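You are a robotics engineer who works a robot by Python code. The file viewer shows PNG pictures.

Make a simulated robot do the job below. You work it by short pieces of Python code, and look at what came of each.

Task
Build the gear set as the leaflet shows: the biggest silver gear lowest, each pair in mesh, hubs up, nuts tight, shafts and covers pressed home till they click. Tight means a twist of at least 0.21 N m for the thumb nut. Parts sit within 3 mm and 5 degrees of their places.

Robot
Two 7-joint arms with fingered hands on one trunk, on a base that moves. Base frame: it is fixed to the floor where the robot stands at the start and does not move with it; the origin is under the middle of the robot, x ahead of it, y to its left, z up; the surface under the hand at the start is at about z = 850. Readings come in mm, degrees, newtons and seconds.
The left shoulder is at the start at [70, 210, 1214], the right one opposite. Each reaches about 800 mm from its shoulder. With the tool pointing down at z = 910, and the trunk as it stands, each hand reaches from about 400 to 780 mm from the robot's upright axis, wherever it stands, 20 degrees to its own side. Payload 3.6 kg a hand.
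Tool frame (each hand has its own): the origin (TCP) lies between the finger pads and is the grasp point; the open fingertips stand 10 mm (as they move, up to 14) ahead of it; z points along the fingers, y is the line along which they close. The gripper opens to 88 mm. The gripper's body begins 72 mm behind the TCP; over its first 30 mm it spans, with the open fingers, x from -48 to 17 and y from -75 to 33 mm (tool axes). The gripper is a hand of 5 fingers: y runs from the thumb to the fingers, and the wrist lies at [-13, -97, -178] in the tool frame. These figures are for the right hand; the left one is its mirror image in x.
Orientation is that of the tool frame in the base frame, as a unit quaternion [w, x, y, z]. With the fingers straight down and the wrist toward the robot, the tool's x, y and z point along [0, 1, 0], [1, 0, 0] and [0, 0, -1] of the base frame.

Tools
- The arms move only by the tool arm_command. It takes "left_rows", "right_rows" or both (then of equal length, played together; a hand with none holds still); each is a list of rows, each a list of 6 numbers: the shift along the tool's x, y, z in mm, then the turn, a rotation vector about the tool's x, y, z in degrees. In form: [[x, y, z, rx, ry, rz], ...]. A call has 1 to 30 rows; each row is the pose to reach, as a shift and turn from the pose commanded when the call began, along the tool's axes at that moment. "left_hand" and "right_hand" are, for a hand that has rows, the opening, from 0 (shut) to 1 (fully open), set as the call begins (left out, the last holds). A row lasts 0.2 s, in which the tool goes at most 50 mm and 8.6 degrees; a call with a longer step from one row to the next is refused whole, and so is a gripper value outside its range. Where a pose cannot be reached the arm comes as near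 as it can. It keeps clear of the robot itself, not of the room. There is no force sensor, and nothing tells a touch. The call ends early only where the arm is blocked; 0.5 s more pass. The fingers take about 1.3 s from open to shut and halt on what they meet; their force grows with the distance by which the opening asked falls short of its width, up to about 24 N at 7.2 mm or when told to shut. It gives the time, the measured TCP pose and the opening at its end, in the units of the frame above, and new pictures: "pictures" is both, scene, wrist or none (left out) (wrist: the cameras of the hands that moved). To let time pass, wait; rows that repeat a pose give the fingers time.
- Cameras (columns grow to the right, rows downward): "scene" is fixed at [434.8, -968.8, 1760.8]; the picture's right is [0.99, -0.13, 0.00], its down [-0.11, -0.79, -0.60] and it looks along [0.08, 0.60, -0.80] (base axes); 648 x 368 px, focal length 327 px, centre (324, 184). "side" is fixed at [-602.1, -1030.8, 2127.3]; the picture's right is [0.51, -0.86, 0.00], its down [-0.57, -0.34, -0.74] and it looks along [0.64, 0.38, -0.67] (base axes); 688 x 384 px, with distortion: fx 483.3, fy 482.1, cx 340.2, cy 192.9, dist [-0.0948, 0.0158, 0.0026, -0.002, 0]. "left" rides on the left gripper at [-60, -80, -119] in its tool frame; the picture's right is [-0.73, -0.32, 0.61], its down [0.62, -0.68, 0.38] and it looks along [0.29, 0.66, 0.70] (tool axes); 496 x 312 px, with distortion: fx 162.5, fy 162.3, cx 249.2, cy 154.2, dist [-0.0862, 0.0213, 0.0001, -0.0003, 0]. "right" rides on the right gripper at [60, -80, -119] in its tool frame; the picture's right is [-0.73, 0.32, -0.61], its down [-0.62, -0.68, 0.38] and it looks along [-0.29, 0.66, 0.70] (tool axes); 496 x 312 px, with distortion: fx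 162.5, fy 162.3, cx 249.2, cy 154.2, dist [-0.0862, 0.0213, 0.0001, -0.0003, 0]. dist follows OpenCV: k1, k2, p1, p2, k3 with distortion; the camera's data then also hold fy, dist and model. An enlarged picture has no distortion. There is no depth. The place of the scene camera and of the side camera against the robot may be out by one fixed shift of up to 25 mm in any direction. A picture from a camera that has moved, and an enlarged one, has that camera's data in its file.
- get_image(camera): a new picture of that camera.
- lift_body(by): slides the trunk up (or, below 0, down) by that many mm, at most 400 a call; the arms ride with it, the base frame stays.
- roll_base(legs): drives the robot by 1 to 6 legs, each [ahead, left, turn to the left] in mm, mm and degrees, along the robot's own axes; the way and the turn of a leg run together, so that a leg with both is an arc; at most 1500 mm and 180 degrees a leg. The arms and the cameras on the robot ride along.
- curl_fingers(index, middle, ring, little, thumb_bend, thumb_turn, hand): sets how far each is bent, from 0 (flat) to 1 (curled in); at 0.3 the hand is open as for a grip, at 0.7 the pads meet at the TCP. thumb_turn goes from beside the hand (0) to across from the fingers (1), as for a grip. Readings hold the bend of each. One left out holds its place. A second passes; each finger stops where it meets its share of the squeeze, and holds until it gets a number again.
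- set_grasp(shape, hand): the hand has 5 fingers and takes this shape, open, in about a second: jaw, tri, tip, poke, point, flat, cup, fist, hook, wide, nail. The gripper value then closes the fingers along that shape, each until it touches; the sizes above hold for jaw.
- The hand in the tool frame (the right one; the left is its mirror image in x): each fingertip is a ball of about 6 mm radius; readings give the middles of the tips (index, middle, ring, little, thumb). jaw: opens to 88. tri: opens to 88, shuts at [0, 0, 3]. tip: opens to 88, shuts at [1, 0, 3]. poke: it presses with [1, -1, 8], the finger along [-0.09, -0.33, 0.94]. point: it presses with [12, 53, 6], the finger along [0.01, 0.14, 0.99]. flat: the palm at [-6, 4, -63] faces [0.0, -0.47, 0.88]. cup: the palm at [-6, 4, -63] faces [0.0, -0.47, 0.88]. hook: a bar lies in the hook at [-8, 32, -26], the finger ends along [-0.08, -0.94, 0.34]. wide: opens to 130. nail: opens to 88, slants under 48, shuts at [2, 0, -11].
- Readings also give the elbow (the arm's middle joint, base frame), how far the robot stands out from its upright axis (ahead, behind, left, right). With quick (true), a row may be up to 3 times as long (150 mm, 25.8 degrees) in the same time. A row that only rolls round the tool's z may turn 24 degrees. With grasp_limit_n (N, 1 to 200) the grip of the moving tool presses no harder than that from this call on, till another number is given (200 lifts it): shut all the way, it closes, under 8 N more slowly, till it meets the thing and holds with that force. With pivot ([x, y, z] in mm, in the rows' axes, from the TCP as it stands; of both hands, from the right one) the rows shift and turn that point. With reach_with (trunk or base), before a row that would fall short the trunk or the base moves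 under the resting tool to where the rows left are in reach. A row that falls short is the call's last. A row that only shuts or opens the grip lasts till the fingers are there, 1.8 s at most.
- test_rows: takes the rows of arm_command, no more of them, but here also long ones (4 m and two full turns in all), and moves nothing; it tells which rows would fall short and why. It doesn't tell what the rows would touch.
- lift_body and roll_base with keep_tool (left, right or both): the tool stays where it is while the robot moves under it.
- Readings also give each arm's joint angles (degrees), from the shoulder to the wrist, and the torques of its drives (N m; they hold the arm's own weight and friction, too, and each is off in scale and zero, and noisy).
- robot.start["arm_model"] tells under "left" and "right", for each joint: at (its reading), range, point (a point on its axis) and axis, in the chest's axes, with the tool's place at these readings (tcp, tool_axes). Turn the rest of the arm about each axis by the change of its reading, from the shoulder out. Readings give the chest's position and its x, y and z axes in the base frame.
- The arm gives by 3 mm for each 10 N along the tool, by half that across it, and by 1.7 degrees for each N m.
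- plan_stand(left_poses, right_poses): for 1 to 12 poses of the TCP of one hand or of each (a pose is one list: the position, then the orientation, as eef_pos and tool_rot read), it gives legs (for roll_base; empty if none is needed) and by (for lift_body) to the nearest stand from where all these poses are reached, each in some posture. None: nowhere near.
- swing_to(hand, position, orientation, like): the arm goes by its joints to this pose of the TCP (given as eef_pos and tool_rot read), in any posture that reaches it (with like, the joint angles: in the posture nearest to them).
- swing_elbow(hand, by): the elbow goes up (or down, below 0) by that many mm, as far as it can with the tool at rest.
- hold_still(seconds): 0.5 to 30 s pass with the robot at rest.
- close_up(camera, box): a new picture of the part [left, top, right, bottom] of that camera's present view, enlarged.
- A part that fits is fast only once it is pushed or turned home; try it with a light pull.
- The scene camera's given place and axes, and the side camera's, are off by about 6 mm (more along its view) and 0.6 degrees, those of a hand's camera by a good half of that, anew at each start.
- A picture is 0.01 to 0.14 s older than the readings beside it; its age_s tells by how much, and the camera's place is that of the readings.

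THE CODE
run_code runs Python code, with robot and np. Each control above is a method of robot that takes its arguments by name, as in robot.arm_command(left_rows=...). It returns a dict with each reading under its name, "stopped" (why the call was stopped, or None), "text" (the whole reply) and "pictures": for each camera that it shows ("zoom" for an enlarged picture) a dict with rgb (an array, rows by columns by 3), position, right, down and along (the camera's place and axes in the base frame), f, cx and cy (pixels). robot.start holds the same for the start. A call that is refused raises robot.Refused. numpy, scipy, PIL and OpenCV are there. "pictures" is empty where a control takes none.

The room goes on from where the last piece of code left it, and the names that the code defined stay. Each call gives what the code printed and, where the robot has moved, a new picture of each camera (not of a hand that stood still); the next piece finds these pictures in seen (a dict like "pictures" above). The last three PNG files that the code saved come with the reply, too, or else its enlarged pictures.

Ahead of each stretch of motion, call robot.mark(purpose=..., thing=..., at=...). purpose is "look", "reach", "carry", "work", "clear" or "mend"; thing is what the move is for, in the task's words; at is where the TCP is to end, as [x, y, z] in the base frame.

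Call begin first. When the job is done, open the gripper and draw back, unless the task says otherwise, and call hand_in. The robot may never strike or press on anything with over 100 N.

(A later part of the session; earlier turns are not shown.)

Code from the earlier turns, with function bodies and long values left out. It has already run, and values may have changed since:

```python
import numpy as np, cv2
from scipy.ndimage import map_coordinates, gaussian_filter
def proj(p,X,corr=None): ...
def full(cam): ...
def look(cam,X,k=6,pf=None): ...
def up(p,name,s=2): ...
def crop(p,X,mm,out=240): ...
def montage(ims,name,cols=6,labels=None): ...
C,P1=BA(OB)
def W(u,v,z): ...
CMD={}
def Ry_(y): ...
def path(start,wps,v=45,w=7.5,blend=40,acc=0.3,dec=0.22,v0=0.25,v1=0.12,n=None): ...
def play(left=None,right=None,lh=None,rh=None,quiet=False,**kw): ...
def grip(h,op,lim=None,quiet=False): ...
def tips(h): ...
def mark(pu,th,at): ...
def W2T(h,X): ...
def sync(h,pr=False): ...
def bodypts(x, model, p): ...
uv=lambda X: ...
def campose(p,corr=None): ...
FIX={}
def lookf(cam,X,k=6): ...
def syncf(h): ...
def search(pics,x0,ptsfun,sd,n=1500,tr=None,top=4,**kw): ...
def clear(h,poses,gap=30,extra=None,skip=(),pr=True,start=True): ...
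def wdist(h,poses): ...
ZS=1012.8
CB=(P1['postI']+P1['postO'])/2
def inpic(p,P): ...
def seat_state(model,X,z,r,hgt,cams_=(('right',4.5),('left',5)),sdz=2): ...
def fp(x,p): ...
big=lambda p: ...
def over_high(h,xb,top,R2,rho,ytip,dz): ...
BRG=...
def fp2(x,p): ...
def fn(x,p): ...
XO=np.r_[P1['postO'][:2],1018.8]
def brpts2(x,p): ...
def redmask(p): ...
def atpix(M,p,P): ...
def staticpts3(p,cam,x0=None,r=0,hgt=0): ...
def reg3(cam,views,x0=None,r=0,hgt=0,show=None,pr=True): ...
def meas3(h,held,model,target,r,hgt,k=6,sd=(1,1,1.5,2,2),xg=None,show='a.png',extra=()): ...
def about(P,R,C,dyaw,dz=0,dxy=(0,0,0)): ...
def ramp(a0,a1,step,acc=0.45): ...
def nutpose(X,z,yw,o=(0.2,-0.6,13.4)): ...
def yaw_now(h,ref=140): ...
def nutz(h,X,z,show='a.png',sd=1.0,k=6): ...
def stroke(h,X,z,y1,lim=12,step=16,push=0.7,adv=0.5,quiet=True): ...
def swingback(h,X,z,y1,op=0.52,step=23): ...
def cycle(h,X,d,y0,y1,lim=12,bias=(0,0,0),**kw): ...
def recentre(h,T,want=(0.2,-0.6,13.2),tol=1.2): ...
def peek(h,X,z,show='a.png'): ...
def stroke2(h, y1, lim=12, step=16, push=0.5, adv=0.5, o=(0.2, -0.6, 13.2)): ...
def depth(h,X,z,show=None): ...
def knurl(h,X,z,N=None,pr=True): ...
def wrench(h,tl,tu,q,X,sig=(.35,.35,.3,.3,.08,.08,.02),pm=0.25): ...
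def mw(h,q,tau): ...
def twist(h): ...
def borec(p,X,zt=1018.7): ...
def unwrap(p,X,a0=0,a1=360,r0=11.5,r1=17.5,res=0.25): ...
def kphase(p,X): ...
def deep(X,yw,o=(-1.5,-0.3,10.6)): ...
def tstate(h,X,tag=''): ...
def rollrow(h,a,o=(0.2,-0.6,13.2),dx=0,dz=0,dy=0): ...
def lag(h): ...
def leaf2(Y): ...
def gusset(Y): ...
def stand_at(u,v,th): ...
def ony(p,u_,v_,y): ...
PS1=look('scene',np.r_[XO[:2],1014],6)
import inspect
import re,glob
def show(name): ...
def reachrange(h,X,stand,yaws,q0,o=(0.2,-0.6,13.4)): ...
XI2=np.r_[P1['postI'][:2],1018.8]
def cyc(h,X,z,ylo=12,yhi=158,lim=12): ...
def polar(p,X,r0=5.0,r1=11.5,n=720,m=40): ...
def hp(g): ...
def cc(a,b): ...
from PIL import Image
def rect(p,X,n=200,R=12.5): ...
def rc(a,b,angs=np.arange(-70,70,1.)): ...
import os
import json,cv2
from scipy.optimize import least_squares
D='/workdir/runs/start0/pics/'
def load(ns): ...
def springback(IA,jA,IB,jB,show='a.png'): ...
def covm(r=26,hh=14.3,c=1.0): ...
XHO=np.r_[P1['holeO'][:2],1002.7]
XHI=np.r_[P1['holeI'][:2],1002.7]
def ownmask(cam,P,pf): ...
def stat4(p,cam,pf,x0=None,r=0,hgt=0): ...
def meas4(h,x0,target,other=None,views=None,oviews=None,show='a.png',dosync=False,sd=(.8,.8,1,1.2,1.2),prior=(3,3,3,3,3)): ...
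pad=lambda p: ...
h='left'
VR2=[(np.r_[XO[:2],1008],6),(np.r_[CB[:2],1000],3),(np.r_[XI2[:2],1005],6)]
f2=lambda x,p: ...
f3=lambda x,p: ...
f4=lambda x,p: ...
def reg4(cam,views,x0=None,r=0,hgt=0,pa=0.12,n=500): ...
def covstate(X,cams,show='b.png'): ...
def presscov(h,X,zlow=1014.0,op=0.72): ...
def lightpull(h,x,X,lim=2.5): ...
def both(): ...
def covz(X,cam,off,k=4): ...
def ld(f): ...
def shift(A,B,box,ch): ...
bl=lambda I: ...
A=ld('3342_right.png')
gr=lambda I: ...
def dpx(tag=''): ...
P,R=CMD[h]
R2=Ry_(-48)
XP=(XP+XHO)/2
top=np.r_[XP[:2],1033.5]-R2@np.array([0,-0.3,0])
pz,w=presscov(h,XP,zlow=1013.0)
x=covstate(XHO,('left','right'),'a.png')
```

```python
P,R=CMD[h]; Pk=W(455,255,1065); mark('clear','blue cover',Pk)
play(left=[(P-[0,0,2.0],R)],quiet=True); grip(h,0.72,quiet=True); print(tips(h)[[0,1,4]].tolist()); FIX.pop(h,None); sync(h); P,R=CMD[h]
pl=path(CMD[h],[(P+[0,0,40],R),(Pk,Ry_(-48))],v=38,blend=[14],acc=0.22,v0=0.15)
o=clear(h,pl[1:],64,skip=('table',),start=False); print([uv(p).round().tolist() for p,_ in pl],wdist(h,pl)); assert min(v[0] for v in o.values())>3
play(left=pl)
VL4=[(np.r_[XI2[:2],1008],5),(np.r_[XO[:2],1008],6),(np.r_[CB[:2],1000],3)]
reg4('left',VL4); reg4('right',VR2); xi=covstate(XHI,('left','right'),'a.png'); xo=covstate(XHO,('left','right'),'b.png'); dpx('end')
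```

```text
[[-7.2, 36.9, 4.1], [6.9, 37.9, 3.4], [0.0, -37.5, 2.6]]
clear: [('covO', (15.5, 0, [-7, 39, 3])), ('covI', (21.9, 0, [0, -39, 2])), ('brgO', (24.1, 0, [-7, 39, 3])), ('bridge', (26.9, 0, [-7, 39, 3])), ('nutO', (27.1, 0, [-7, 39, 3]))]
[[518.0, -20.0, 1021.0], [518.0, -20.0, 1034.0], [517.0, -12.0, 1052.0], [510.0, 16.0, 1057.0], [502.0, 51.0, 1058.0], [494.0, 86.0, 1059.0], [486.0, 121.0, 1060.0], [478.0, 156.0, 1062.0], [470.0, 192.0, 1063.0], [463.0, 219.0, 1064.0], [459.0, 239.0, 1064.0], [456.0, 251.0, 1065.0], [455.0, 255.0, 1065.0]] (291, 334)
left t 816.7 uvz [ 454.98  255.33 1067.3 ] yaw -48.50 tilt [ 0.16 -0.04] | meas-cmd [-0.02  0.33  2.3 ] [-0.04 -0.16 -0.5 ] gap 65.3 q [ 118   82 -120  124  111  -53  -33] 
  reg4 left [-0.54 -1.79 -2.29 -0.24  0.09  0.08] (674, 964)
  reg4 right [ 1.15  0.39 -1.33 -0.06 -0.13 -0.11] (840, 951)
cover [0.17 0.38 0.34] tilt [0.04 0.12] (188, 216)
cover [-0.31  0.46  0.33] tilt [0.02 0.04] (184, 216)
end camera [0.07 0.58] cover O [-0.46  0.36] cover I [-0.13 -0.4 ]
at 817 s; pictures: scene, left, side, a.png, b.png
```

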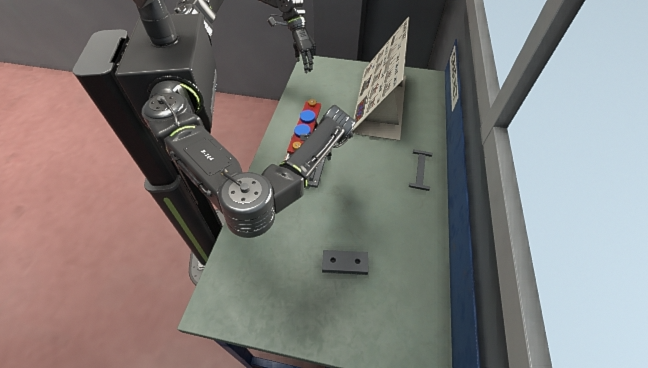

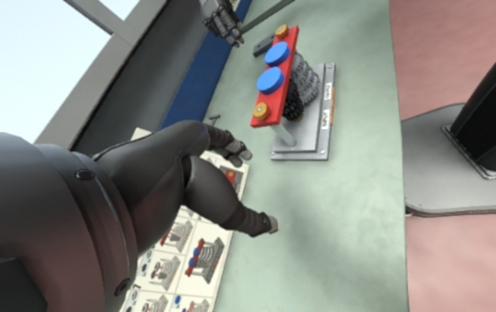

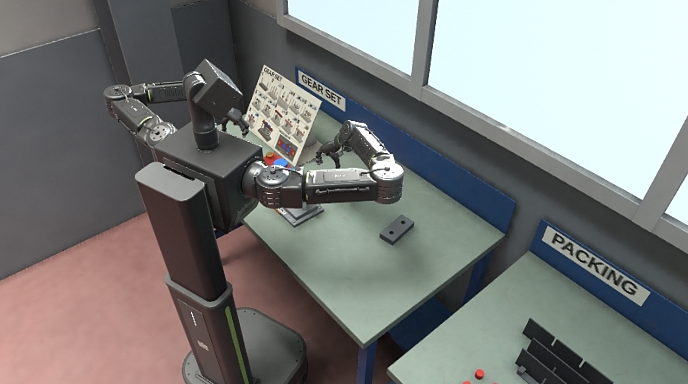

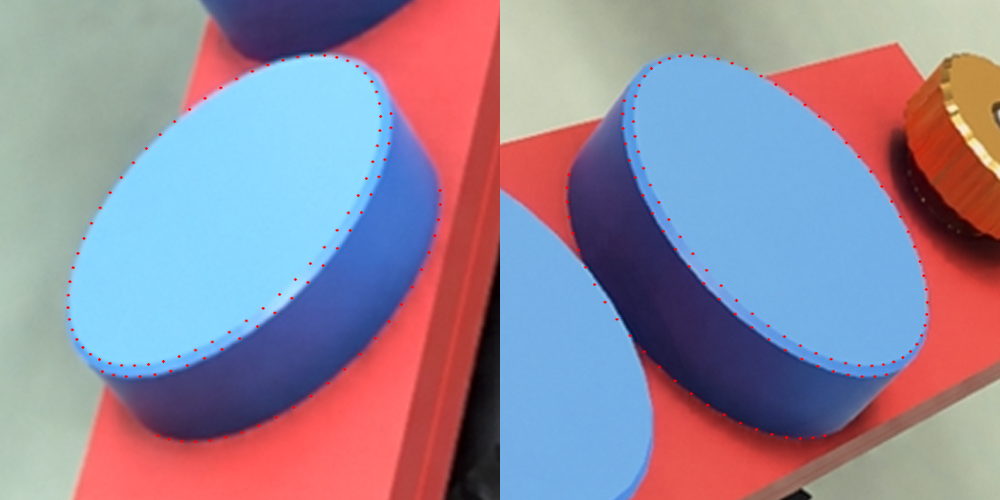

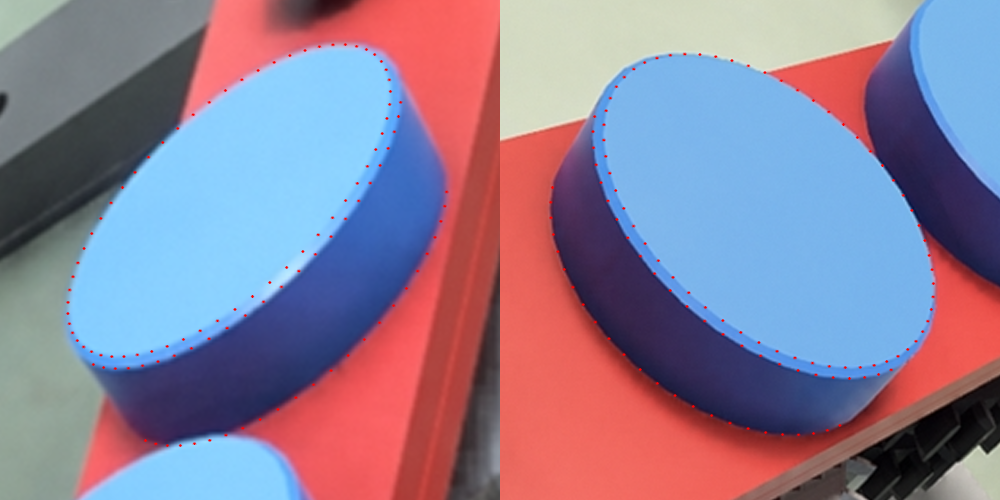

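```python
idx=[]
for f in sorted(os.listdir(D)):
    if f.endswith('.json'):
        n,kind=f[:-5].split('_',1); j=json.load(open(D+f)); idx.append((int(n),kind,j))
idx.sort(key=lambda t:t[0]); sc=[n for n,k,j in idx if k=='scene']; print(len(sc),sc[:70])
from PIL import ImageDraw
fn=lambda n,k: [g for g in glob.glob(D+f'*{n}_{k}.png') if int(os.path.basename(g).split('_')[0])==n][0]
tiles=[]
for n in sc[:96]:
    im=Image.open(fn(n,'scene')).convert('RGB').crop((260,70,380,190)); ImageDraw.Draw(im).text((2,2),str(n),fill=(255,255,0)); tiles.append(np.array(im))
montage(tiles,'a.png',12); print(ZS,[ (k,globals()[k]) for k in('Z0','Z1','Z2') if np.size(globals()[k])<8])
```

```text
[198, 208, 184],
        [200, 209, 185],
        ...,
        [ 46,  70, 104],
        [ 47,  71, 104],
        [ 48,  72, 105]]], shape=(312, 496, 3), dtype=uint8), 'cam': 'right'}, ('sh1', 'scene'): {'position': array([ 434.8, -968.8, 1760.8]), 'right': array([ 0.99, -0.13,  0.  ]), 'down': array([-0.11, -0.79, -0.6 ]), 'along': array([ 0.08,  0.6 , -0.8 ]), 'f': 1961.8, 'cx': 267.6, 'cy': -231.5, 'age_s': 0.085, 'rgb': array([[[205, 215, 199],
        [207, 218, 200],
        [206, 218, 200],
        ...,
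        [225, 228, 230],
        [224, 228, 230],
        [222, 228, 228]],

       [[207, 217, 201],
        [207, 219, 202],
        [208, 219, 202],
        ...,
        [232, 235, 237],
        [233, 236, 238],
        [235, 238, 240]],

       [[207, 218, 201],
        [208, 220, 203],
        [209, 220, 203],
        ...,
        [232, 234, 237],
        [233, 235, 237],
        [233, 235, 237]],

       ...,

       [[164, 176, 160],
        [164, 176, 160],
        [165, 176, 160],
        ...,
        [170, 182, 168],
        [171, 184, 170],
        [171, 184, 170]],

       [[165, 176, 160],
        [165, 177, 161],
        [164, 176, 160],
        ...,
        [171, 183, 169],
        [173, 186, 172],
        [172, 185, 171]],

       [[161, 174, 158],
        [163, 176, 160],
        [163, 175, 160],
        ...,
        [171, 184, 169],
        [171, 184, 169],
        [171, 185, 171]]], shape=(368, 648, 3), dtype=uint8), 'cam': 'scene'}, ('sh1', 'side'): {'position': array([ -602.1, -1030.8,  2127.3]), 'right': array([ 0.51, -0.86,  0.  ]), 'down': array([-0.57, -0.34, -0.74]), 'along': array([ 0.64,  0.38, -0.67]), 'f': 2862.0, 'cx': 34.8, 'cy': 13.8, 'age_s': 0.11, 'rgb': array([[[203, 222, 201],
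        [202, 222, 203],
        [201, 222, 203],
        ...,
        [ 43,  69, 103],
        [ 45,  70, 105],
        [ 46,  69, 106]],

       [[204, 224, 203],
        [203, 223, 204],
        [203, 223, 205],
        ...,
        [ 43,  68, 103],
        [ 43,  68, 103],
        [ 43,  68, 103]],

       [[204, 225, 205],
        [205, 226, 207],
        [204, 225, 207],
        ...,
        [ 44,  70, 105],
        [ 46,  72, 106],
        [ 44,  71, 105]],

       ...,

       [[216, 237, 219],
        [217, 238, 220],
        [215, 237, 220],
        ...,
        [172, 189, 174],
        [168, 186, 170],
        [167, 186, 170]],

       [[217, 238, 220],
        [215, 237, 219],
        [216, 238, 220],
        ...,
        [172, 190, 175],
        [169, 186, 172],
        [168, 186, 170]],

       [[217, 238, 219],
        [217, 238, 220],
        [216, 238, 220],
        ...,
        [173, 191, 177],
        [170, 188, 174],
        [170, 188, 174]]], shape=(382, 688, 3), dtype=uint8), 'cam': 'side'}, ('sh1', 'right'): {'position': array([ 233.1, -415. , 1354.6]), 'right': array([ 0.32, -0.73,  0.61]), 'down': array([-0.68, -0.62, -0.38]), 'along': array([ 0.66, -0.29, -0.7 ]), 'f': 955.0, 'cx': 343.9, 'cy': 23.9, 'age_s': 0.021, 'rgb': array([[[189, 198, 175],
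        [188, 197, 174],
        [187, 197, 173],
        ...,
        [ 23,  21,  31],
        [ 46,  48,  68],
        [ 66,  70,  99]],

       [[187, 197, 174],
        [186, 196, 173],
        [185, 196, 173],
        ...,
        [ 16,  12,  18],
        [ 18,  17,  29],
        [ 33,  33,  51]],

       [[187, 197, 174],
        [186, 196, 173],
        [186, 196, 173],
        ...,
        [ 22,  17,  19],
        [ 15,  11,  15],
        [ 12,   9,  15]],

       ...,

       [[194, 202, 181],
        [195, 203, 183],
        [196, 204, 184],
        ...,
        [ 75,  70,  65],
        [ 76,  70,  66],
        [ 75,  68,  66]],

       [[193, 200, 180],
        [194, 202, 181],
        [195, 202, 182],
        ...,
        [ 74,  69,  64],
        [ 76,  70,  67],
        [ 75,  69,  67]],

       [[190, 196, 177],
        [193, 199, 179],
        [195, 202, 182],
        ...,
        [ 76,  69,  66],
        [ 74,  68,  66],
        [ 74,  68,  66]]], shape=(312, 496, 3), dtype=uint8), 'cam': 'right'}, ('sh2', 'scene'): {'position': array([ 434.8, -968.8, 1760.8]), 'right': array([ 0.99, -0.13,  0.  ]), 'down': array([-0.11, -0.79, -0.6 ]), 'along': array([ 0.08,  0.6 , -0.8 ]), 'f': 1961.8, 'cx': 111.6, 'cy': -237.5, 'age_s': 0.085, 'rgb': array([[[192, 207, 189],
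        [195, 209, 191],
        [198, 211, 193],
        ...,
        [160, 173, 157],
        [161, 173, 156],
        [161, 173, 156]],

       [[195, 210, 191],
        [197, 211, 192],
        [198, 212, 193],
        ...,
        [160, 173, 157],
        [161, 174, 158],
        [160, 173, 156]],

       [[193, 206, 187],
        [193, 207, 188],
        [194, 207, 189],
        ...,
        [160, 173, 157],
        [160, 173, 157],
        [159, 173, 156]],

       ...,

       [[170, 184, 166],
        [171, 184, 167],
        [171, 184, 168],
        ...,
        [161, 173, 157],
        [161, 173, 157],
        [161, 173, 157]],

       [[169, 182, 166],
        [170, 183, 166],
        [171, 184, 168],
        ...,
        [162, 174, 158],
        [162, 174, 159],
        [163, 176, 160]],

       [[170, 182, 166],
        [170, 182, 167],
        [170, 184, 167],
        ...,
        [162, 174, 158],
        [162, 174, 159],
        [162, 175, 158]]], shape=(368, 648, 3), dtype=uint8), 'cam': 'scene'}, ('sh2', 'side'): {'position': array([ -602.1, -1030.8,  2127.3]), 'right': array([ 0.51, -0.86,  0.  ]), 'down': array([-0.57, -0.34, -0.74]), 'along': array([ 0.64,  0.38, -0.67]), 'f': 2862.0, 'cx': -36.0, 'cy': 77.9, 'age_s': 0.11, 'rgb': array([[[184, 203, 183],
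        [184, 204, 185],
        [186, 205, 187],
        ...,
        [ 46,  74, 113],
        [ 45,  73, 112],
        [ 46,  75, 112]],

       [[182, 201, 182],
        [183, 202, 184],
        [187, 206, 188],
        ...,
        [ 45,  74, 113],
        [ 45,  74, 113],
        [ 46,  74, 113]],

       [[182, 201, 183],
        [184, 203, 185],
        [187, 206, 188],
        ...,
        [ 45,  74, 113],
        [ 45,  74, 114],
        [ 45,  74, 114]],

       ...,

       [[107, 112, 118],
        [108, 113, 118],
        [106, 111, 117],
        ...,
        [173, 190, 174],
        [172, 189, 173],
        [174, 191, 173]],

       [[110, 115, 121],
        [109, 114, 120],
        [108, 113, 119],
        ...,
        [172, 190, 174],
        [173, 190, 174],
        [172, 189, 173]],

       [[110, 115, 122],
        [108, 114, 121],
        [108, 114, 120],
        ...,
        [171, 190, 174],
        [171, 189, 173],
        [171, 188, 172]]], shape=(382, 688, 3), dtype=uint8), 'cam': 'side'}, ('sh2', 'right'): {'position': array([ 233.1, -415. , 1354.6]), 'right': array([ 0.32, -0.73,  0.61]), 'down': array([-0.68, -0.62, -0.38]), 'along': array([ 0.66, -0.29, -0.7 ]), 'f': 963.0, 'cx': 284.0, 'cy': 100.4, 'age_s': 0.021, 'rgb': array([[[174, 182, 160],
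        [173, 181, 159],
        [174, 183, 161],
        ...,
        [ 46,  39,  37],
        [ 47,  39,  37],
        [ 46,  39,  36]],

       [[174, 182, 161],
        [174, 183, 161],
        [175, 184, 162],
        ...,
        [ 46,  39,  38],
        [ 45,  38,  36],
        [ 46,  38,  36]],

       [[173, 182, 161],
        [175, 185, 164],
        [175, 185, 163],
        ...,
        [ 46,  39,  37],
        [ 45,  37,  35],
        [ 45,  38,  35]],

       ...,

       [[187, 194, 174],
        [187, 194, 174],
        [187, 194, 174],
        ...,
        [ 78,  74,  70],
        [ 79,  75,  71],
        [ 78,  75,  72]],

       [[186, 194, 174],
        [186, 193, 173],
        [188, 195, 175],
        ...,
        [ 79,  74,  70],
        [ 78,  73,  70],
        [ 78,  73,  70]],

       [[188, 196, 175],
        [186, 193, 173],
        [187, 194, 174],
        ...,
        [ 79,  74,  70],
        [ 79,  74,  70],
        [ 79,  74,  70]]], shape=(312, 496, 3), dtype=uint8), 'cam': 'right'}}), ('Z1', 900.0), ('Z2', 922.0)]
at 817 s; pictures: a.png
```

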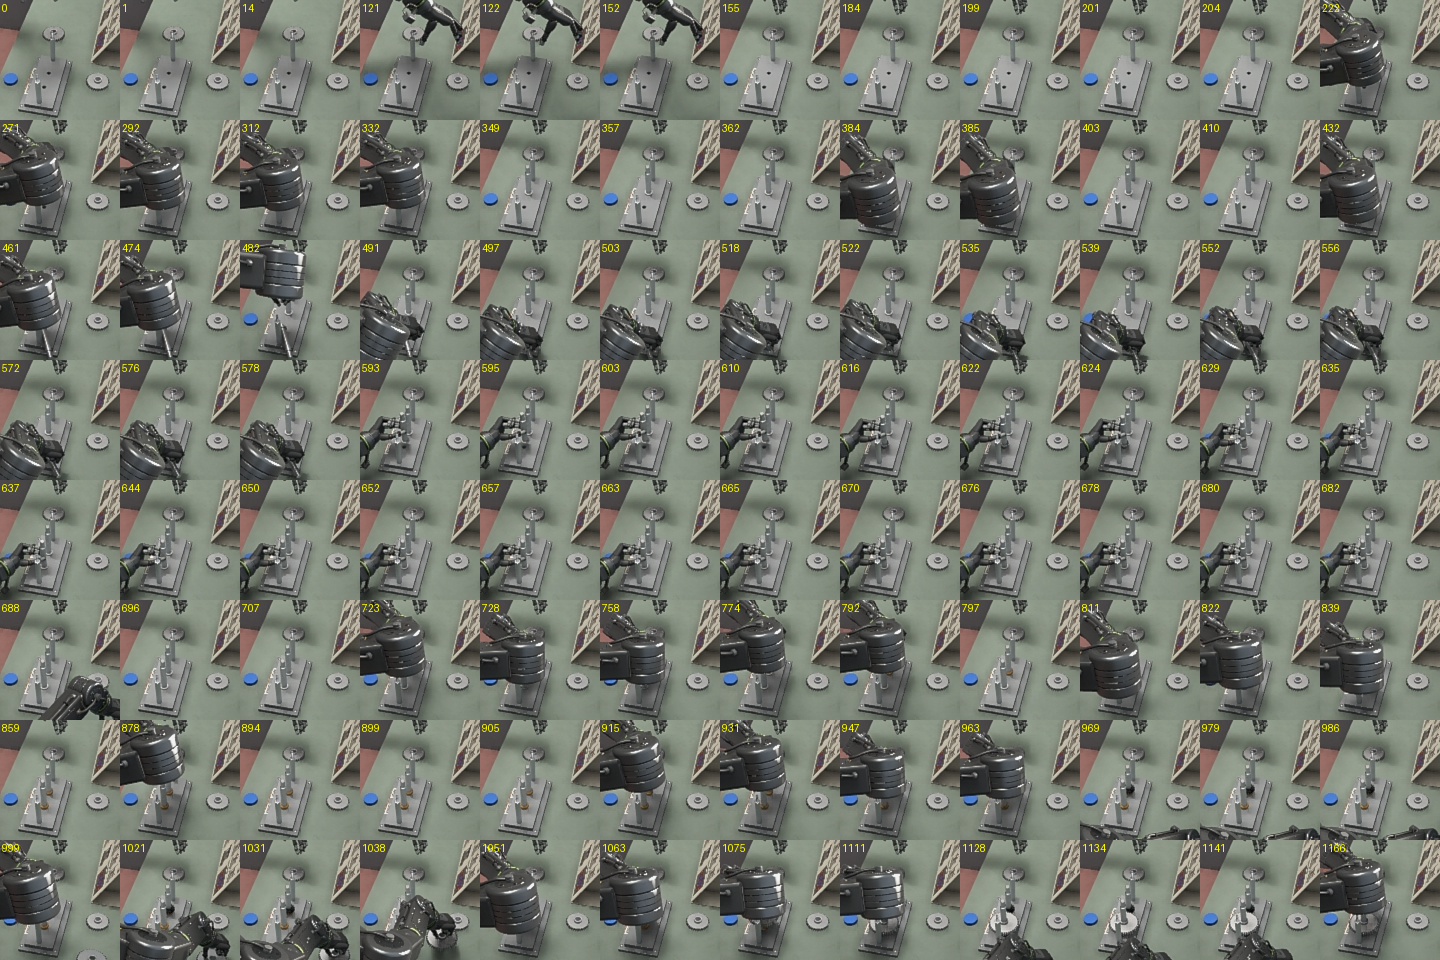

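```python
def camof(j):
    p=np.array(j['position'])
    return 'scene' if abs(p[2]-1760.8)<1 else 'side' if abs(p[2]-2127.3)<1 else 'hand'+str(uv(p).round().astype(int).tolist())
def zl(a,b): return [(n,camof(j),round(j['f'])) for n,k,j in idx if k=='zoom' and a<=n<=b]
print(zl(272,365)); print(zl(655,722))
```

```text
[(275, 'hand[407, 14, 1109]', 836), (276, 'hand[407, 14, 1109]', 942), (277, 'hand[407, 14, 1109]', 858), (280, 'hand[374, 320, 1108]', 833), (281, 'hand[374, 320, 1108]', 857), (282, 'hand[374, 320, 1108]', 917), (283, 'hand[374, 320, 1108]', 740), (287, 'hand[407, 14, 1109]', 610), (289, 'hand[374, 320, 1108]', 570), (291, 'hand[374, 320, 1108]', 866), (295, 'hand[405, 14, 1104]', 837), (296, 'hand[405, 14, 1104]', 942), (297, 'hand[405, 14, 1104]', 860), (300, 'hand[373, 319, 1108]', 833), (301, 'hand[373, 319, 1108]', 858), (302, 'hand[373, 319, 1108]', 918), (303, 'hand[373, 319, 1108]', 739), (307, 'hand[405, 14, 1104]', 611), (309, 'hand[373, 319, 1108]', 571), (311, 'hand[373, 319, 1108]', 868), (315, 'hand[405, 16, 1107]', 837), (316, 'hand[405, 16, 1107]', 944), (317, 'hand[405, 16, 1107]', 861), (320, 'hand[374, 320, 1108]', 833), (321, 'hand[374, 320, 1108]', 856), (322, 'hand[374, 320, 1108]', 918), (323, 'hand[374, 320, 1108]', 740), (327, 'hand[405, 16, 1107]', 610), (329, 'hand[374, 320, 1108]', 570), (331, 'hand[374, 320, 1108]', 866), (338, 'hand[591, -388, 1109]', 942), (339, 'hand[591, -388, 1109]', 873), (340, 'hand[591, -388, 1109]', 953), (341, 'hand[591, -388, 1109]', 882), (342, 'hand[591, -388, 1109]', 857), (343, 'hand[591, -388, 1109]', 842), (344, 'hand[591, -388, 1109]', 800), (348, 'hand[591, -388, 1109]', 616), (354, 'hand[592, -389, 1091]', 622), (356, 'hand[592, -389, 1091]', 793), (361, 'hand[592, -389, 1132]', 620)]
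[(655, 'hand[375, 320, 1108]', 589), (656, 'hand[375, 320, 1108]', 684), (658, 'scene', 1960), (659, 'scene', 1962), (660, 'scene', 1962), (662, 'hand[375, 320, 1108]', 621), (664, 'scene', 1960), (668, 'hand[375, 320, 1108]', 589), (669, 'hand[375, 320, 1108]', 684), (671, 'scene', 1960), (672, 'scene', 1962), (673, 'scene', 1962), (675, 'hand[375, 320, 1108]', 620), (677, 'scene', 1962), (692, 'hand[838, -270, 992]', 620), (693, 'hand[838, -270, 992]', 812), (695, 'hand[838, -270, 992]', 626), (698, 'hand[838, -270, 992]', 949), (700, 'hand[838, -270, 992]', 812), (706, 'hand[841, -270, 997]', 791), (711, 'hand[417, 34, 1148]', 487), (712, 'hand[417, 34, 1148]', 470), (713, 'hand[417, 34, 1148]', 455), (715, 'hand[374, 320, 1110]', 592), (716, 'hand[374, 320, 1110]', 687), (717, 'hand[374, 320, 1110]', 780), (720, 'hand[417, 34, 1148]', 790), (722, 'hand[374, 320, 1110]', 833)]
at 817 s; pictures: none, as the robot has not moved
```

```python
L=lambda n,k='zoom': np.array(Image.open(fn(n,k)).convert('RGB'))
def lab(n,k='zoom'):
    im=Image.fromarray(L(n,k)); ImageDraw.Draw(im).text((4,4),str(n),fill=(255,0,0)); return np.array(im)
montage([lab(n) for n in(289,309,329,291,311,331,715,716,717)],'a.png',3)
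print([ (n,k) for n,k,j in idx if k=='left' and 260<n<730])
```

```text
[(263, 'left'), (267, 'left'), (269, 'left'), (271, 'left'), (279, 'left'), (284, 'left'), (288, 'left'), (290, 'left'), (292, 'left'), (299, 'left'), (304, 'left'), (308, 'left'), (310, 'left'), (312, 'left'), (319, 'left'), (324, 'left'), (328, 'left'), (330, 'left'), (332, 'left'), (349, 'left'), (357, 'left'), (362, 'left'), (371, 'left'), (376, 'left'), (380, 'left'), (382, 'left'), (384, 'left'), (403, 'left'), (410, 'left'), (419, 'left'), (424, 'left'), (428, 'left'), (430, 'left'), (432, 'left'), (437, 'left'), (443, 'left'), (451, 'left'), (457, 'left'), (459, 'left'), (461, 'left'), (466, 'left'), (472, 'left'), (479, 'left'), (482, 'left'), (491, 'left'), (503, 'left'), (510, 'left'), (520, 'left'), (522, 'left'), (527, 'left'), (537, 'left'), (539, 'left'), (544, 'left'), (554, 'left'), (556, 'left'), (564, 'left'), (574, 'left'), (576, 'left'), (578, 'left'), (585, 'left'), (591, 'left'), (595, 'left'), (599, 'left'), (608, 'left'), (613, 'left'), (620, 'left'), (624, 'left'), (626, 'left'), (633, 'left'), (637, 'left'), (641, 'left'), (648, 'left'), (652, 'left'), (654, 'left'), (661, 'left'), (665, 'left'), (667, 'left'), (674, 'left'), (678, 'left'), (680, 'left'), (682, 'left'), (686, 'left'), (688, 'left'), (696, 'left'), (707, 'left'), (714, 'left'), (721, 'left'), (723, 'left'), (728, 'left')]
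at 817 s; pictures: a.png
```

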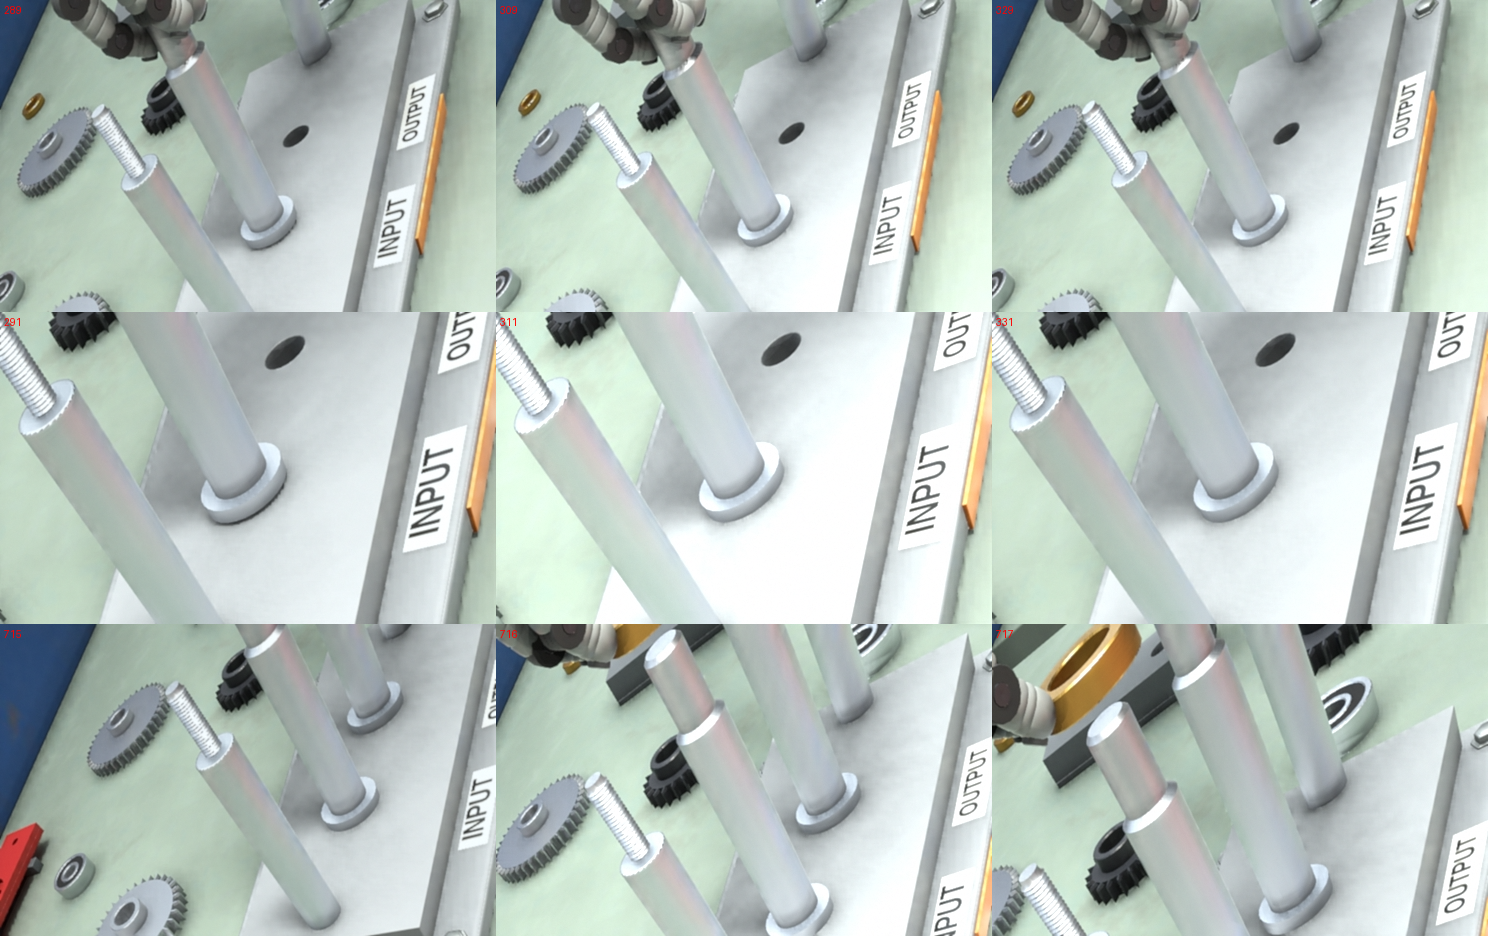

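```python
cr=lambda n,c,s=45: np.array(Image.fromarray(L(n)[c[1]-s:c[1]+s,c[0]-s:c[0]+s]).resize((360,360),Image.BICUBIC))
montage([cr(289,(268,222)),cr(715,(350,180)),cr(656,(332,180)),cr(669,(332,180)),cr(716,(332,180))],'a.png',5)
pn=look('scene',np.r_[XO[:2],1014],6); print(type(PS1),PS1.keys() if isinstance(PS1,dict) else None)
for cam in('right','left'):
    for nm,C in(('nutO',XO),('nutI',XI2)):
        try: p=lookf(cam,np.r_[C[:2],1014],6); print(cam,nm,kphase(p,C)[:2],depth(cam,C,1002.8))
        except Exception as e: print(cam,nm,'ERR',e)
print('scene',kphase(PS1,XO)[:2] if isinstance(PS1,dict) else '',kphase(pn,XO)[:2])
montage([look('right',np.r_[CB[:2],950],2.2)['rgb'],look('left',np.r_[CB[:2],950],3)['rgb'],look('scene',np.r_[CB[:2],950],4)['rgb'],crop(PS1,np.r_[XO[:2],1014],50,360)['rgb'],crop(pn,np.r_[XO[:2],1014],50,360)['rgb']],'b.png',3)
```

```text
<class 'dict'> dict_keys(['position', 'right', 'down', 'along', 'f', 'cx', 'cy', 'age_s', 'rgb', 'cam'])
right nutO (np.float64(9.99), np.float64(8.7)) (-0.14, 862)
right nutI (np.float64(13.8), np.float64(5.4)) (-0.1, 362)
left nutO (np.float64(8.1), np.float64(8.5)) (0.0, 338)
left nutI (np.float64(14.14), np.float64(8.4)) (-0.22, 548)
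scene (np.float64(9.66), np.float64(7.5)) (np.float64(11.6), np.float64(11.7))
at 817 s; pictures: a.png, b.png
```

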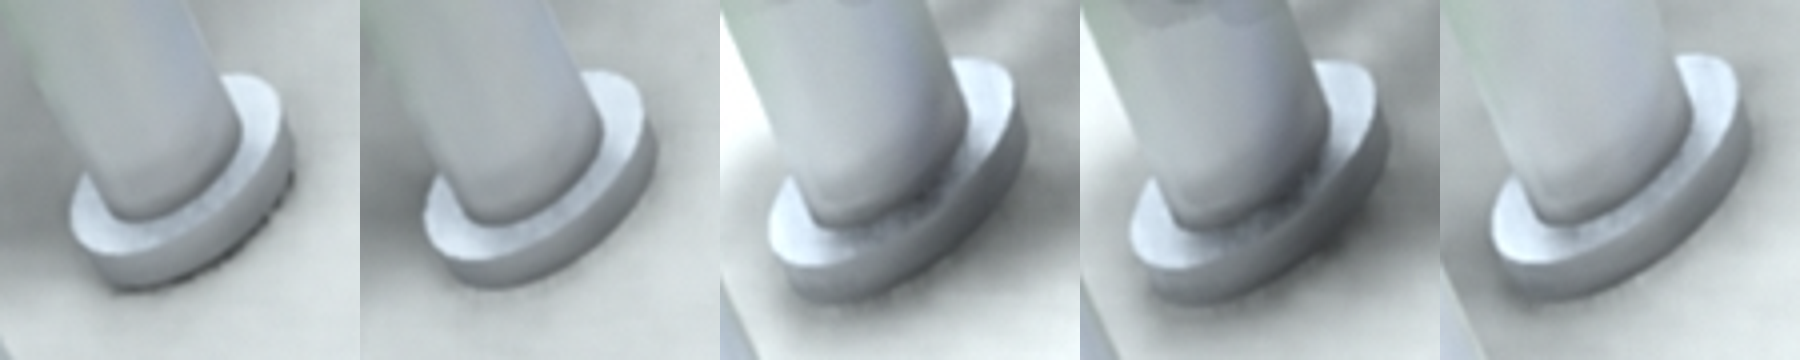

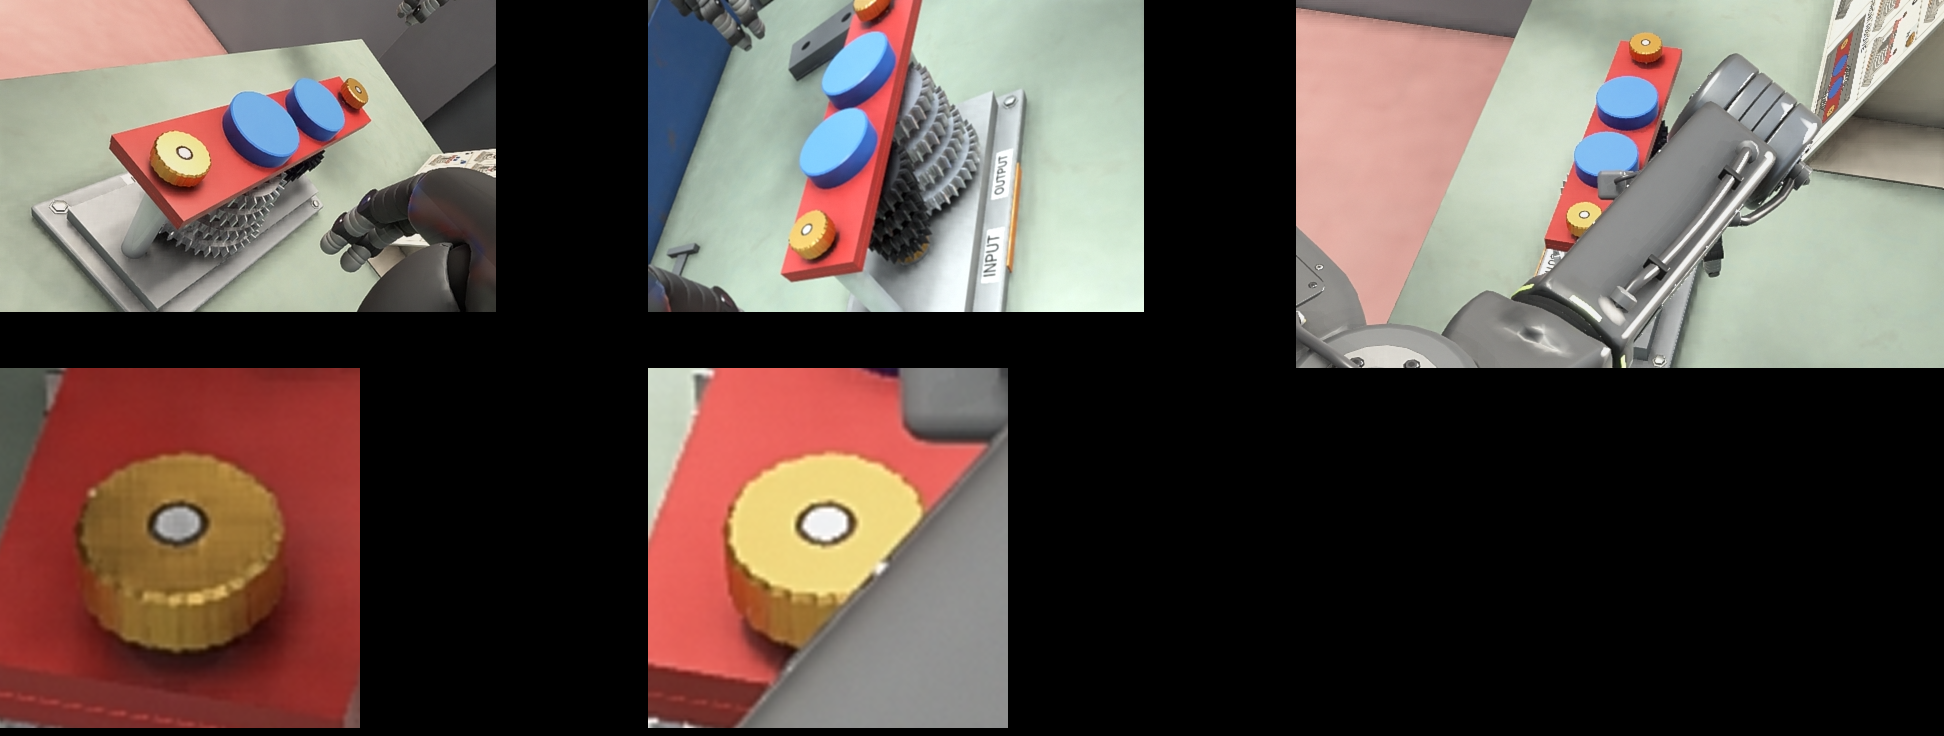

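```python
def stored(n,cam):
    j=[j for m,k,j in idx if m==n and k=='zoom'][0]; p=dict(j); p['rgb']=L(n); p['cam']=cam; return p
# left camera, after both shafts were released: collar and top circles of both shafts in the same pictures
for n in(715,716):
    p=stored(n,'left'); out=[]
    for k in('holeI','holeO'):
        f=lambda x,p: bodypts(np.r_[P1[k][:2],x[0],0,0],[('c',0,x[1],(-100,100))],p)
        x,q=search([p],np.r_[891.6,14.0],f,[.8,.5],n=200,prior=[3,3]); out.append((k,x.round(2).tolist(),q))
    print(n,out)
zs=[(n,camof(j),round(j['f'])) for n,k,j in idx if k=='zoom' and n>2600 and n<2760 and abs(uv(np.array(j['position']))[0]-646)<25 and abs(uv(np.array(j['position']))[1]+197)<25]; print(zs)
for n,_,f_ in zs:
    p=stored(n,'right')
    for k in('holeI','holeO'):
        C=np.r_[P1[k][:2],1010.7]
        if not inpic(p,np.array([C+W(22,0,0),C-W(22,0,0),C+W(0,22,0),C-W(0,22,0)])).all(): continue
        xb,q=search([p],C[:2],lambda x,p: bodypts(np.r_[x,996.7,0,0],BRG[:3],p),[.8,.8],n=100,prior=[3,3])
        xs,q2=search([p],np.r_[1012.8],lambda x,p: bodypts(np.r_[xb,x[0],0,0],[('c',0,6.05,(-180,180))],p),[.8],n=60,prior=[3]); print(n,f_,k,'shaft top %.2f'%xs[0],q,q2)
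```

```text
715 [('holeI', [890.95, 13.24], (16, 34)), ('holeO', [890.85, 12.87], (14, 34))]
716 [('holeI', [891.19, 13.48], (17, 34)), ('holeO', [892.67, 16.44], (18, 34))]
[(2704, 'hand[647, -198, 1160]', 952), (2706, 'hand[647, -198, 1160]', 571), (2707, 'hand[647, -198, 1160]', 326), (2708, 'hand[647, -198, 1160]', 690)]
2707 326 holeI shaft top 1013.89 (88, 180) (39, 60)
2707 326 holeO shaft top 1013.80 (113, 180) (15, 60)
2708 690 holeI shaft top 1012.99 (109, 180) (42, 60)
at 817 s; pictures: none, as the robot has not moved
```

```python
res=[]
TI=np.r_[P1['holeI'][:2],1012.8]; TO=np.r_[P1['holeO'][:2],1012.8]
for n,k,j in idx:
    if k!='zoom' or not 700<n<2700: continue
    pos=np.array(j['position']); cam=camof(j); d=np.linalg.norm(pos-TO)
    if cam in('side',) or j['f']/d<1.7: continue
    cam='scene' if cam=='scene' else ('left' if uv(pos)[1]>200 else 'right')
    if cam=='right': continue
    p=dict(j); p['cam']=cam; p['rgb']=np.zeros((368,648,3) if cam=='scene' else (312,496,3),np.uint8)
    o,Rc=campose(p)
    if ((np.array([TI,TO])-o)@Rc)[:,2].min()<50 or not inpic(p,np.array([TI+[0,0,8],TO+[0,0,8],TI-[0,0,20],TO-[0,0,20]])).all(): continue
    res.append((n,cam,round(j['f']/d,1)))
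print(len(res),res)
```

```text
0 []
at 817 s; pictures: none, as the robot has not moved
```

```python
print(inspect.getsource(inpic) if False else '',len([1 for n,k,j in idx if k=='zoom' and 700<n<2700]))
res=[]
for n,k,j in idx:
    if k!='zoom' or not 655<n<2900: continue
    pos=np.array(j['position']); cam=camof(j); d=np.linalg.norm(pos-TO); Rc=np.array([j['right'],j['down'],j['along']]).T
    Y=(np.array([TI,TO])-pos)@Rc; px=Y[:,:2]/Y[:,2:]*j['f']+[j['cx'],j['cy']]; Wd,Hh=(648,368) if cam=='scene' else (688,382) if cam=='side' else (496,312)
    ok=(Y[:,2]>50)&(px[:,0]>20)&(px[:,0]<Wd-20)&(px[:,1]>20)&(px[:,1]<Hh-20)
    if ok.all() and j['f']/d>1.3: res.append((n,cam,round(float(j['f']/d),1)))
print(len(res),res[:120])
```

```text
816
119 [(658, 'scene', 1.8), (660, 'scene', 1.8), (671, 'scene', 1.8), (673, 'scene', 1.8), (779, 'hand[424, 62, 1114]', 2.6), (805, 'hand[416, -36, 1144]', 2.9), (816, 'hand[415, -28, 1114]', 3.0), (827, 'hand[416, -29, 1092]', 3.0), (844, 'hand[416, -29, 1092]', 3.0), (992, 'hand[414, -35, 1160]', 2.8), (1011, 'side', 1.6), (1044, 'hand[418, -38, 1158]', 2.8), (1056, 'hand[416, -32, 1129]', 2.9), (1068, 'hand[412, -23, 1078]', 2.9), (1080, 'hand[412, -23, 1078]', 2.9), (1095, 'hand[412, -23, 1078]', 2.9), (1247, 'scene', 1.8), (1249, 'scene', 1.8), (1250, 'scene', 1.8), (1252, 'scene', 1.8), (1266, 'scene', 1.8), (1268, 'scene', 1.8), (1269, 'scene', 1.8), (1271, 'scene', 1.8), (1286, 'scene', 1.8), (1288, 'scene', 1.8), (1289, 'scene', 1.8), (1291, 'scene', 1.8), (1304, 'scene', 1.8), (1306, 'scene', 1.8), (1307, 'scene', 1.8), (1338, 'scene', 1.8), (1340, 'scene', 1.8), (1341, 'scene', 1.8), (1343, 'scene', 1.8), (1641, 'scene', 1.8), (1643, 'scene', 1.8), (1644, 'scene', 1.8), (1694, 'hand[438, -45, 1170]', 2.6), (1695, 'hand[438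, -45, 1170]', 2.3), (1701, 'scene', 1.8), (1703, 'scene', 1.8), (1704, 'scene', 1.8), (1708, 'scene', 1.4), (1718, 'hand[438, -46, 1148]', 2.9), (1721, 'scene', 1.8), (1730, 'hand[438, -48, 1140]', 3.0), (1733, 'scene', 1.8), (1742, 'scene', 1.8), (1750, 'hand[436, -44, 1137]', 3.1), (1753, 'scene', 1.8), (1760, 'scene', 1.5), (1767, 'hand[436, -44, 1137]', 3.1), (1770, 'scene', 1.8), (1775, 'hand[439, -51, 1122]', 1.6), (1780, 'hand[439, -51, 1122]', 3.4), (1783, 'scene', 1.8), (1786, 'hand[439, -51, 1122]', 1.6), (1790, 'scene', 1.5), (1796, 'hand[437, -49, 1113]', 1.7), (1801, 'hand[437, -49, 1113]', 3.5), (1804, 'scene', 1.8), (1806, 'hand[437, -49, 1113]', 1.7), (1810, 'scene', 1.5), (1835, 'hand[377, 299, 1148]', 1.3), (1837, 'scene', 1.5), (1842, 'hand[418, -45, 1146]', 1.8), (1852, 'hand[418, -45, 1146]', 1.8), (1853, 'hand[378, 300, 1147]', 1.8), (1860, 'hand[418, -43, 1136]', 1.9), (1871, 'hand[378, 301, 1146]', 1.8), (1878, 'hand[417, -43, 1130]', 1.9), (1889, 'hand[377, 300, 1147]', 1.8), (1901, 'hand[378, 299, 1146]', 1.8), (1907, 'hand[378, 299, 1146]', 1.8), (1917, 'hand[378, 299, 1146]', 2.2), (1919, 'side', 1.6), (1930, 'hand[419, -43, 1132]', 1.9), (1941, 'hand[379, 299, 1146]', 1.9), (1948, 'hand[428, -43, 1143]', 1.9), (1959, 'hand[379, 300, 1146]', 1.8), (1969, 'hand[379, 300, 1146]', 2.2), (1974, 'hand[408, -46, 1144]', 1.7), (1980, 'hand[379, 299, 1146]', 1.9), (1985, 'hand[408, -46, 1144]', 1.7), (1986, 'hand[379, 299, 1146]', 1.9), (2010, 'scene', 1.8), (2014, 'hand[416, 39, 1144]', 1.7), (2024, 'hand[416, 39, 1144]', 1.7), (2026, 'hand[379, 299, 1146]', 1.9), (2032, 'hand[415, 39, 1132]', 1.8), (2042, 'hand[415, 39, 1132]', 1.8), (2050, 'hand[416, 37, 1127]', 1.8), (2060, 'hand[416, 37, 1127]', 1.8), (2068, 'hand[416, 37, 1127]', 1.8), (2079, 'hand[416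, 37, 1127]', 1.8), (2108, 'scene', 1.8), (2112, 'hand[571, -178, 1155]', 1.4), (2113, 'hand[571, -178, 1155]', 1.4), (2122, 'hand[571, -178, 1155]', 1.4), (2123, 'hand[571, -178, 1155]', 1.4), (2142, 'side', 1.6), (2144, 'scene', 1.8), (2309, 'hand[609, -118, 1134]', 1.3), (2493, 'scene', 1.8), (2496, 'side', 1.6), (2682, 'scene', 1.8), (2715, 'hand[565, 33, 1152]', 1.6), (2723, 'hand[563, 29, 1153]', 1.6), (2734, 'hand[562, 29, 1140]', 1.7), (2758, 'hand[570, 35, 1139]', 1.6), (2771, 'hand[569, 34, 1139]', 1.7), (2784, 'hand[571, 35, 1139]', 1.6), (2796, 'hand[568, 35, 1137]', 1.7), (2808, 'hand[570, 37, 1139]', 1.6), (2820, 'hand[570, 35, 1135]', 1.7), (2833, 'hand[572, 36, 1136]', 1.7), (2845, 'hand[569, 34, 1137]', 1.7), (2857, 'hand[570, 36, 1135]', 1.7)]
at 817 s; pictures: none, as the robot has not moved
```

```python
ns=[658,660,671,673,677,1247,1641,1701,1721,2010]
def rectp(n,C,s=14,m=112):
    p=stored(n,'scene'); o,Rc=campose(p); g=np.linspace(-s,s,m); a,b=np.meshgrid(g,g); P=C+a[...,None]*Rc[:,0]+b[...,None]*Rc[:,1]
    q=proj(p,P.reshape(-1,3)).T[::-1]; return np.stack([map_coordinates(p['rgb'][...,i].astype(float),q,order=3,cval=0).reshape(m,m) for i in range(3)],-1)
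TS=np.r_[XI2[:2],1018.8]
rows=[[rectp(n,C-[0,0,3]) for n in ns] for C in(TI,TO)]
G_=np.vstack([np.hstack(r) for r in rows]); G_[[44,112+44],::4]=(255,0,0)
up(np.clip(G_,0,255).astype(np.uint8),'a.png',1.5 if False else 2)
def topy(I):
    g=gaussian_filter(I.sum(2),1.0)[:,50:62].mean(1); d=np.gradient(g); i=15+np.argmax(d[15:50]); w=np.maximum(d[i-4:i+5],0)**2; return (np.arange(i-4,i+5)*w).sum()/w.sum()*0.252
for i,n in enumerate(ns): print(n,round(topy(rows[0][i]),2),round(topy(rows[1][i]),2))
```

```text
658 7.42 7.4
660 7.22 7.32
671 7.41 7.4
673 7.22 7.34
677 8.19 7.2
1247 8.75 5.47
1641 11.69 7.31
1701 11.14 9.18
1721 4.27 6.76
2010 7.05 5.38
at 817 s; pictures: none, as the robot has not moved
```

```python
print(zl(628,657))
ns=[n for n,c,f_ in zl(628,680) if c=='scene']+[1247,1641,2010,2108]
rows=[[rectp(n,C-[0,0,3]) for n in ns] for C in(TI,TO)]
G_=np.vstack([np.hstack(r) for r in rows]); G_[[29,112+29],::4]=(255,0,0)
Image.fromarray(np.clip(G_,0,255).astype(np.uint8)).save('c.png'); print(ns)
for i,n in enumerate(ns): print(n,round(topy(rows[0][i]),2),round(topy(rows[1][i]),2),end=' | ')
```

```text
[(628, 'hand[375, 320, 1108]', 684), (630, 'scene', 1960), (631, 'scene', 1962), (632, 'scene', 1962), (634, 'hand[375, 320, 1108]', 621), (636, 'scene', 1962), (642, 'hand[374, 320, 1108]', 590), (643, 'hand[374, 320, 1108]', 684), (645, 'scene', 1960), (646, 'scene', 1962), (647, 'scene', 1962), (649, 'hand[374, 320, 1108]', 621), (651, 'scene', 1960), (655, 'hand[375, 320, 1108]', 589), (656, 'hand[375, 320, 1108]', 684)]
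[630, 631, 632, 636, 645, 646, 647, 651, 658, 659, 660, 664, 671, 672, 673, 677, 1247, 1641, 2010, 2108]
630 7.41 8.93 | code323:10: RuntimeWarning: invalid value encountered in scalar divide
  g=gaussian_filter(I.sum(2),1.0)[:,50:62].mean(1); d=np.gradient(g); i=15+np.argmax(d[15:50]); w=np.maximum(d[i-4:i+5],0)**2; return (np.arange(i-4,i+5)*w).sum()/w.sum()*0.252
631 nan 8.27 | 632 7.23 8.39 | 636 7.21 8.44 | 645 7.41 7.09 | 646 nan 7.07 | 647 7.23 7.06 | 651 8.19 7.15 | 658 7.42 7.4 | 659 nan 7.28 | 660 7.22 7.32 | 664 8.19 7.24 | 671 7.41 7.4 | 672 nan 7.22 | 673 7.22 7.34 | 677 8.19 7.2 | 1247 8.75 5.47 | 1641 11.69 7.31 | 2010 7.05 5.38 | 2108 5.97 5.4 |
at 817 s; pictures: none, as the robot has not moved
```

View /workdir/runs/start0/c.png

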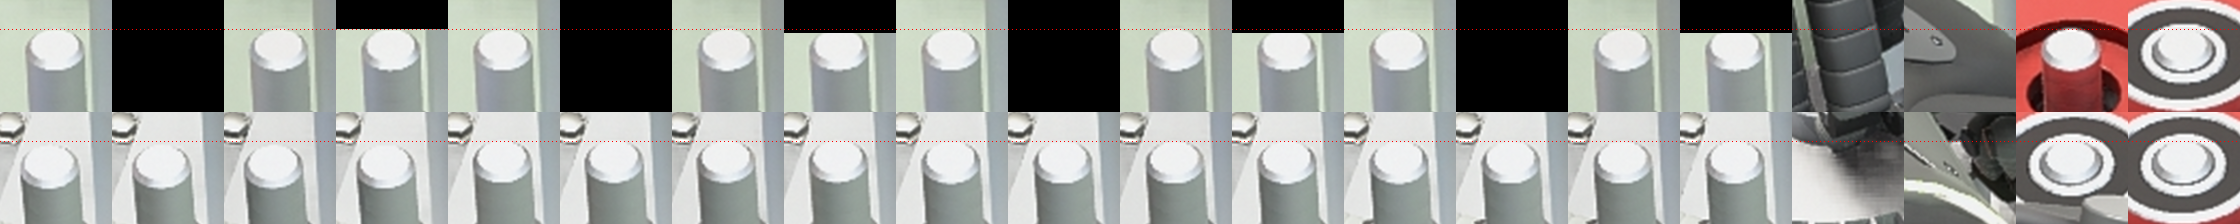

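```python
for n in(2108,2144,2493,2682):
    a,b=[gaussian_filter(rectp(n,C-[0,0,2],s=24,m=192).mean(2),1.0) for C in(TI,TO)]; yy,xx=np.mgrid[:192,:192]; sc_=48/191
    def sh(mask):
        f=lambda d:(map_coordinates(b,[yy[mask]+d[1],xx[mask]+d[0]],order=1)*d[2]+d[3]-a[mask]); s=least_squares(f,[0.1,0.1,1,0],loss='soft_l1',f_scale=8,diff_step=0.05,x_scale=[1,1,.05,5]); return s.x[:2]*sc_,np.abs(s.fun).mean()
    rr=np.hypot((xx-95.5)*sc_,(yy-95.5)*sc_/0.72); top=np.hypot((xx-95.5)*sc_,((yy-95.5)*sc_+1.0)/0.8)<7.3
    ring,e1=sh((rr>15)&(rr<20)&(yy<125)); t,e2=sh(top); print(n,'O minus I: ring',ring.round(2),'top',t.round(2),'height difference %.2f mm'%(-(t[1]-ring[1])/0.7),round(e1,1),round(e2,1))
```

```text
2108 O minus I: ring [-0.05 -0.55] top [-0.04  0.11] height difference -0.94 mm 8.2 4.1
2144 O minus I: ring [-0.16 -1.37] top [-0.09 -0.62] height difference -1.07 mm 34.7 5.0
2493 O minus I: ring [-3.91  1.13] top [4.09 4.9 ] height difference -5.39 mm 79.5 15.3
2682 O minus I: ring [-0.07  2.96] top [0.06 0.08] height difference 4.12 mm 32.5 16.7
at 817 s; pictures: none, as the robot has not moved
```

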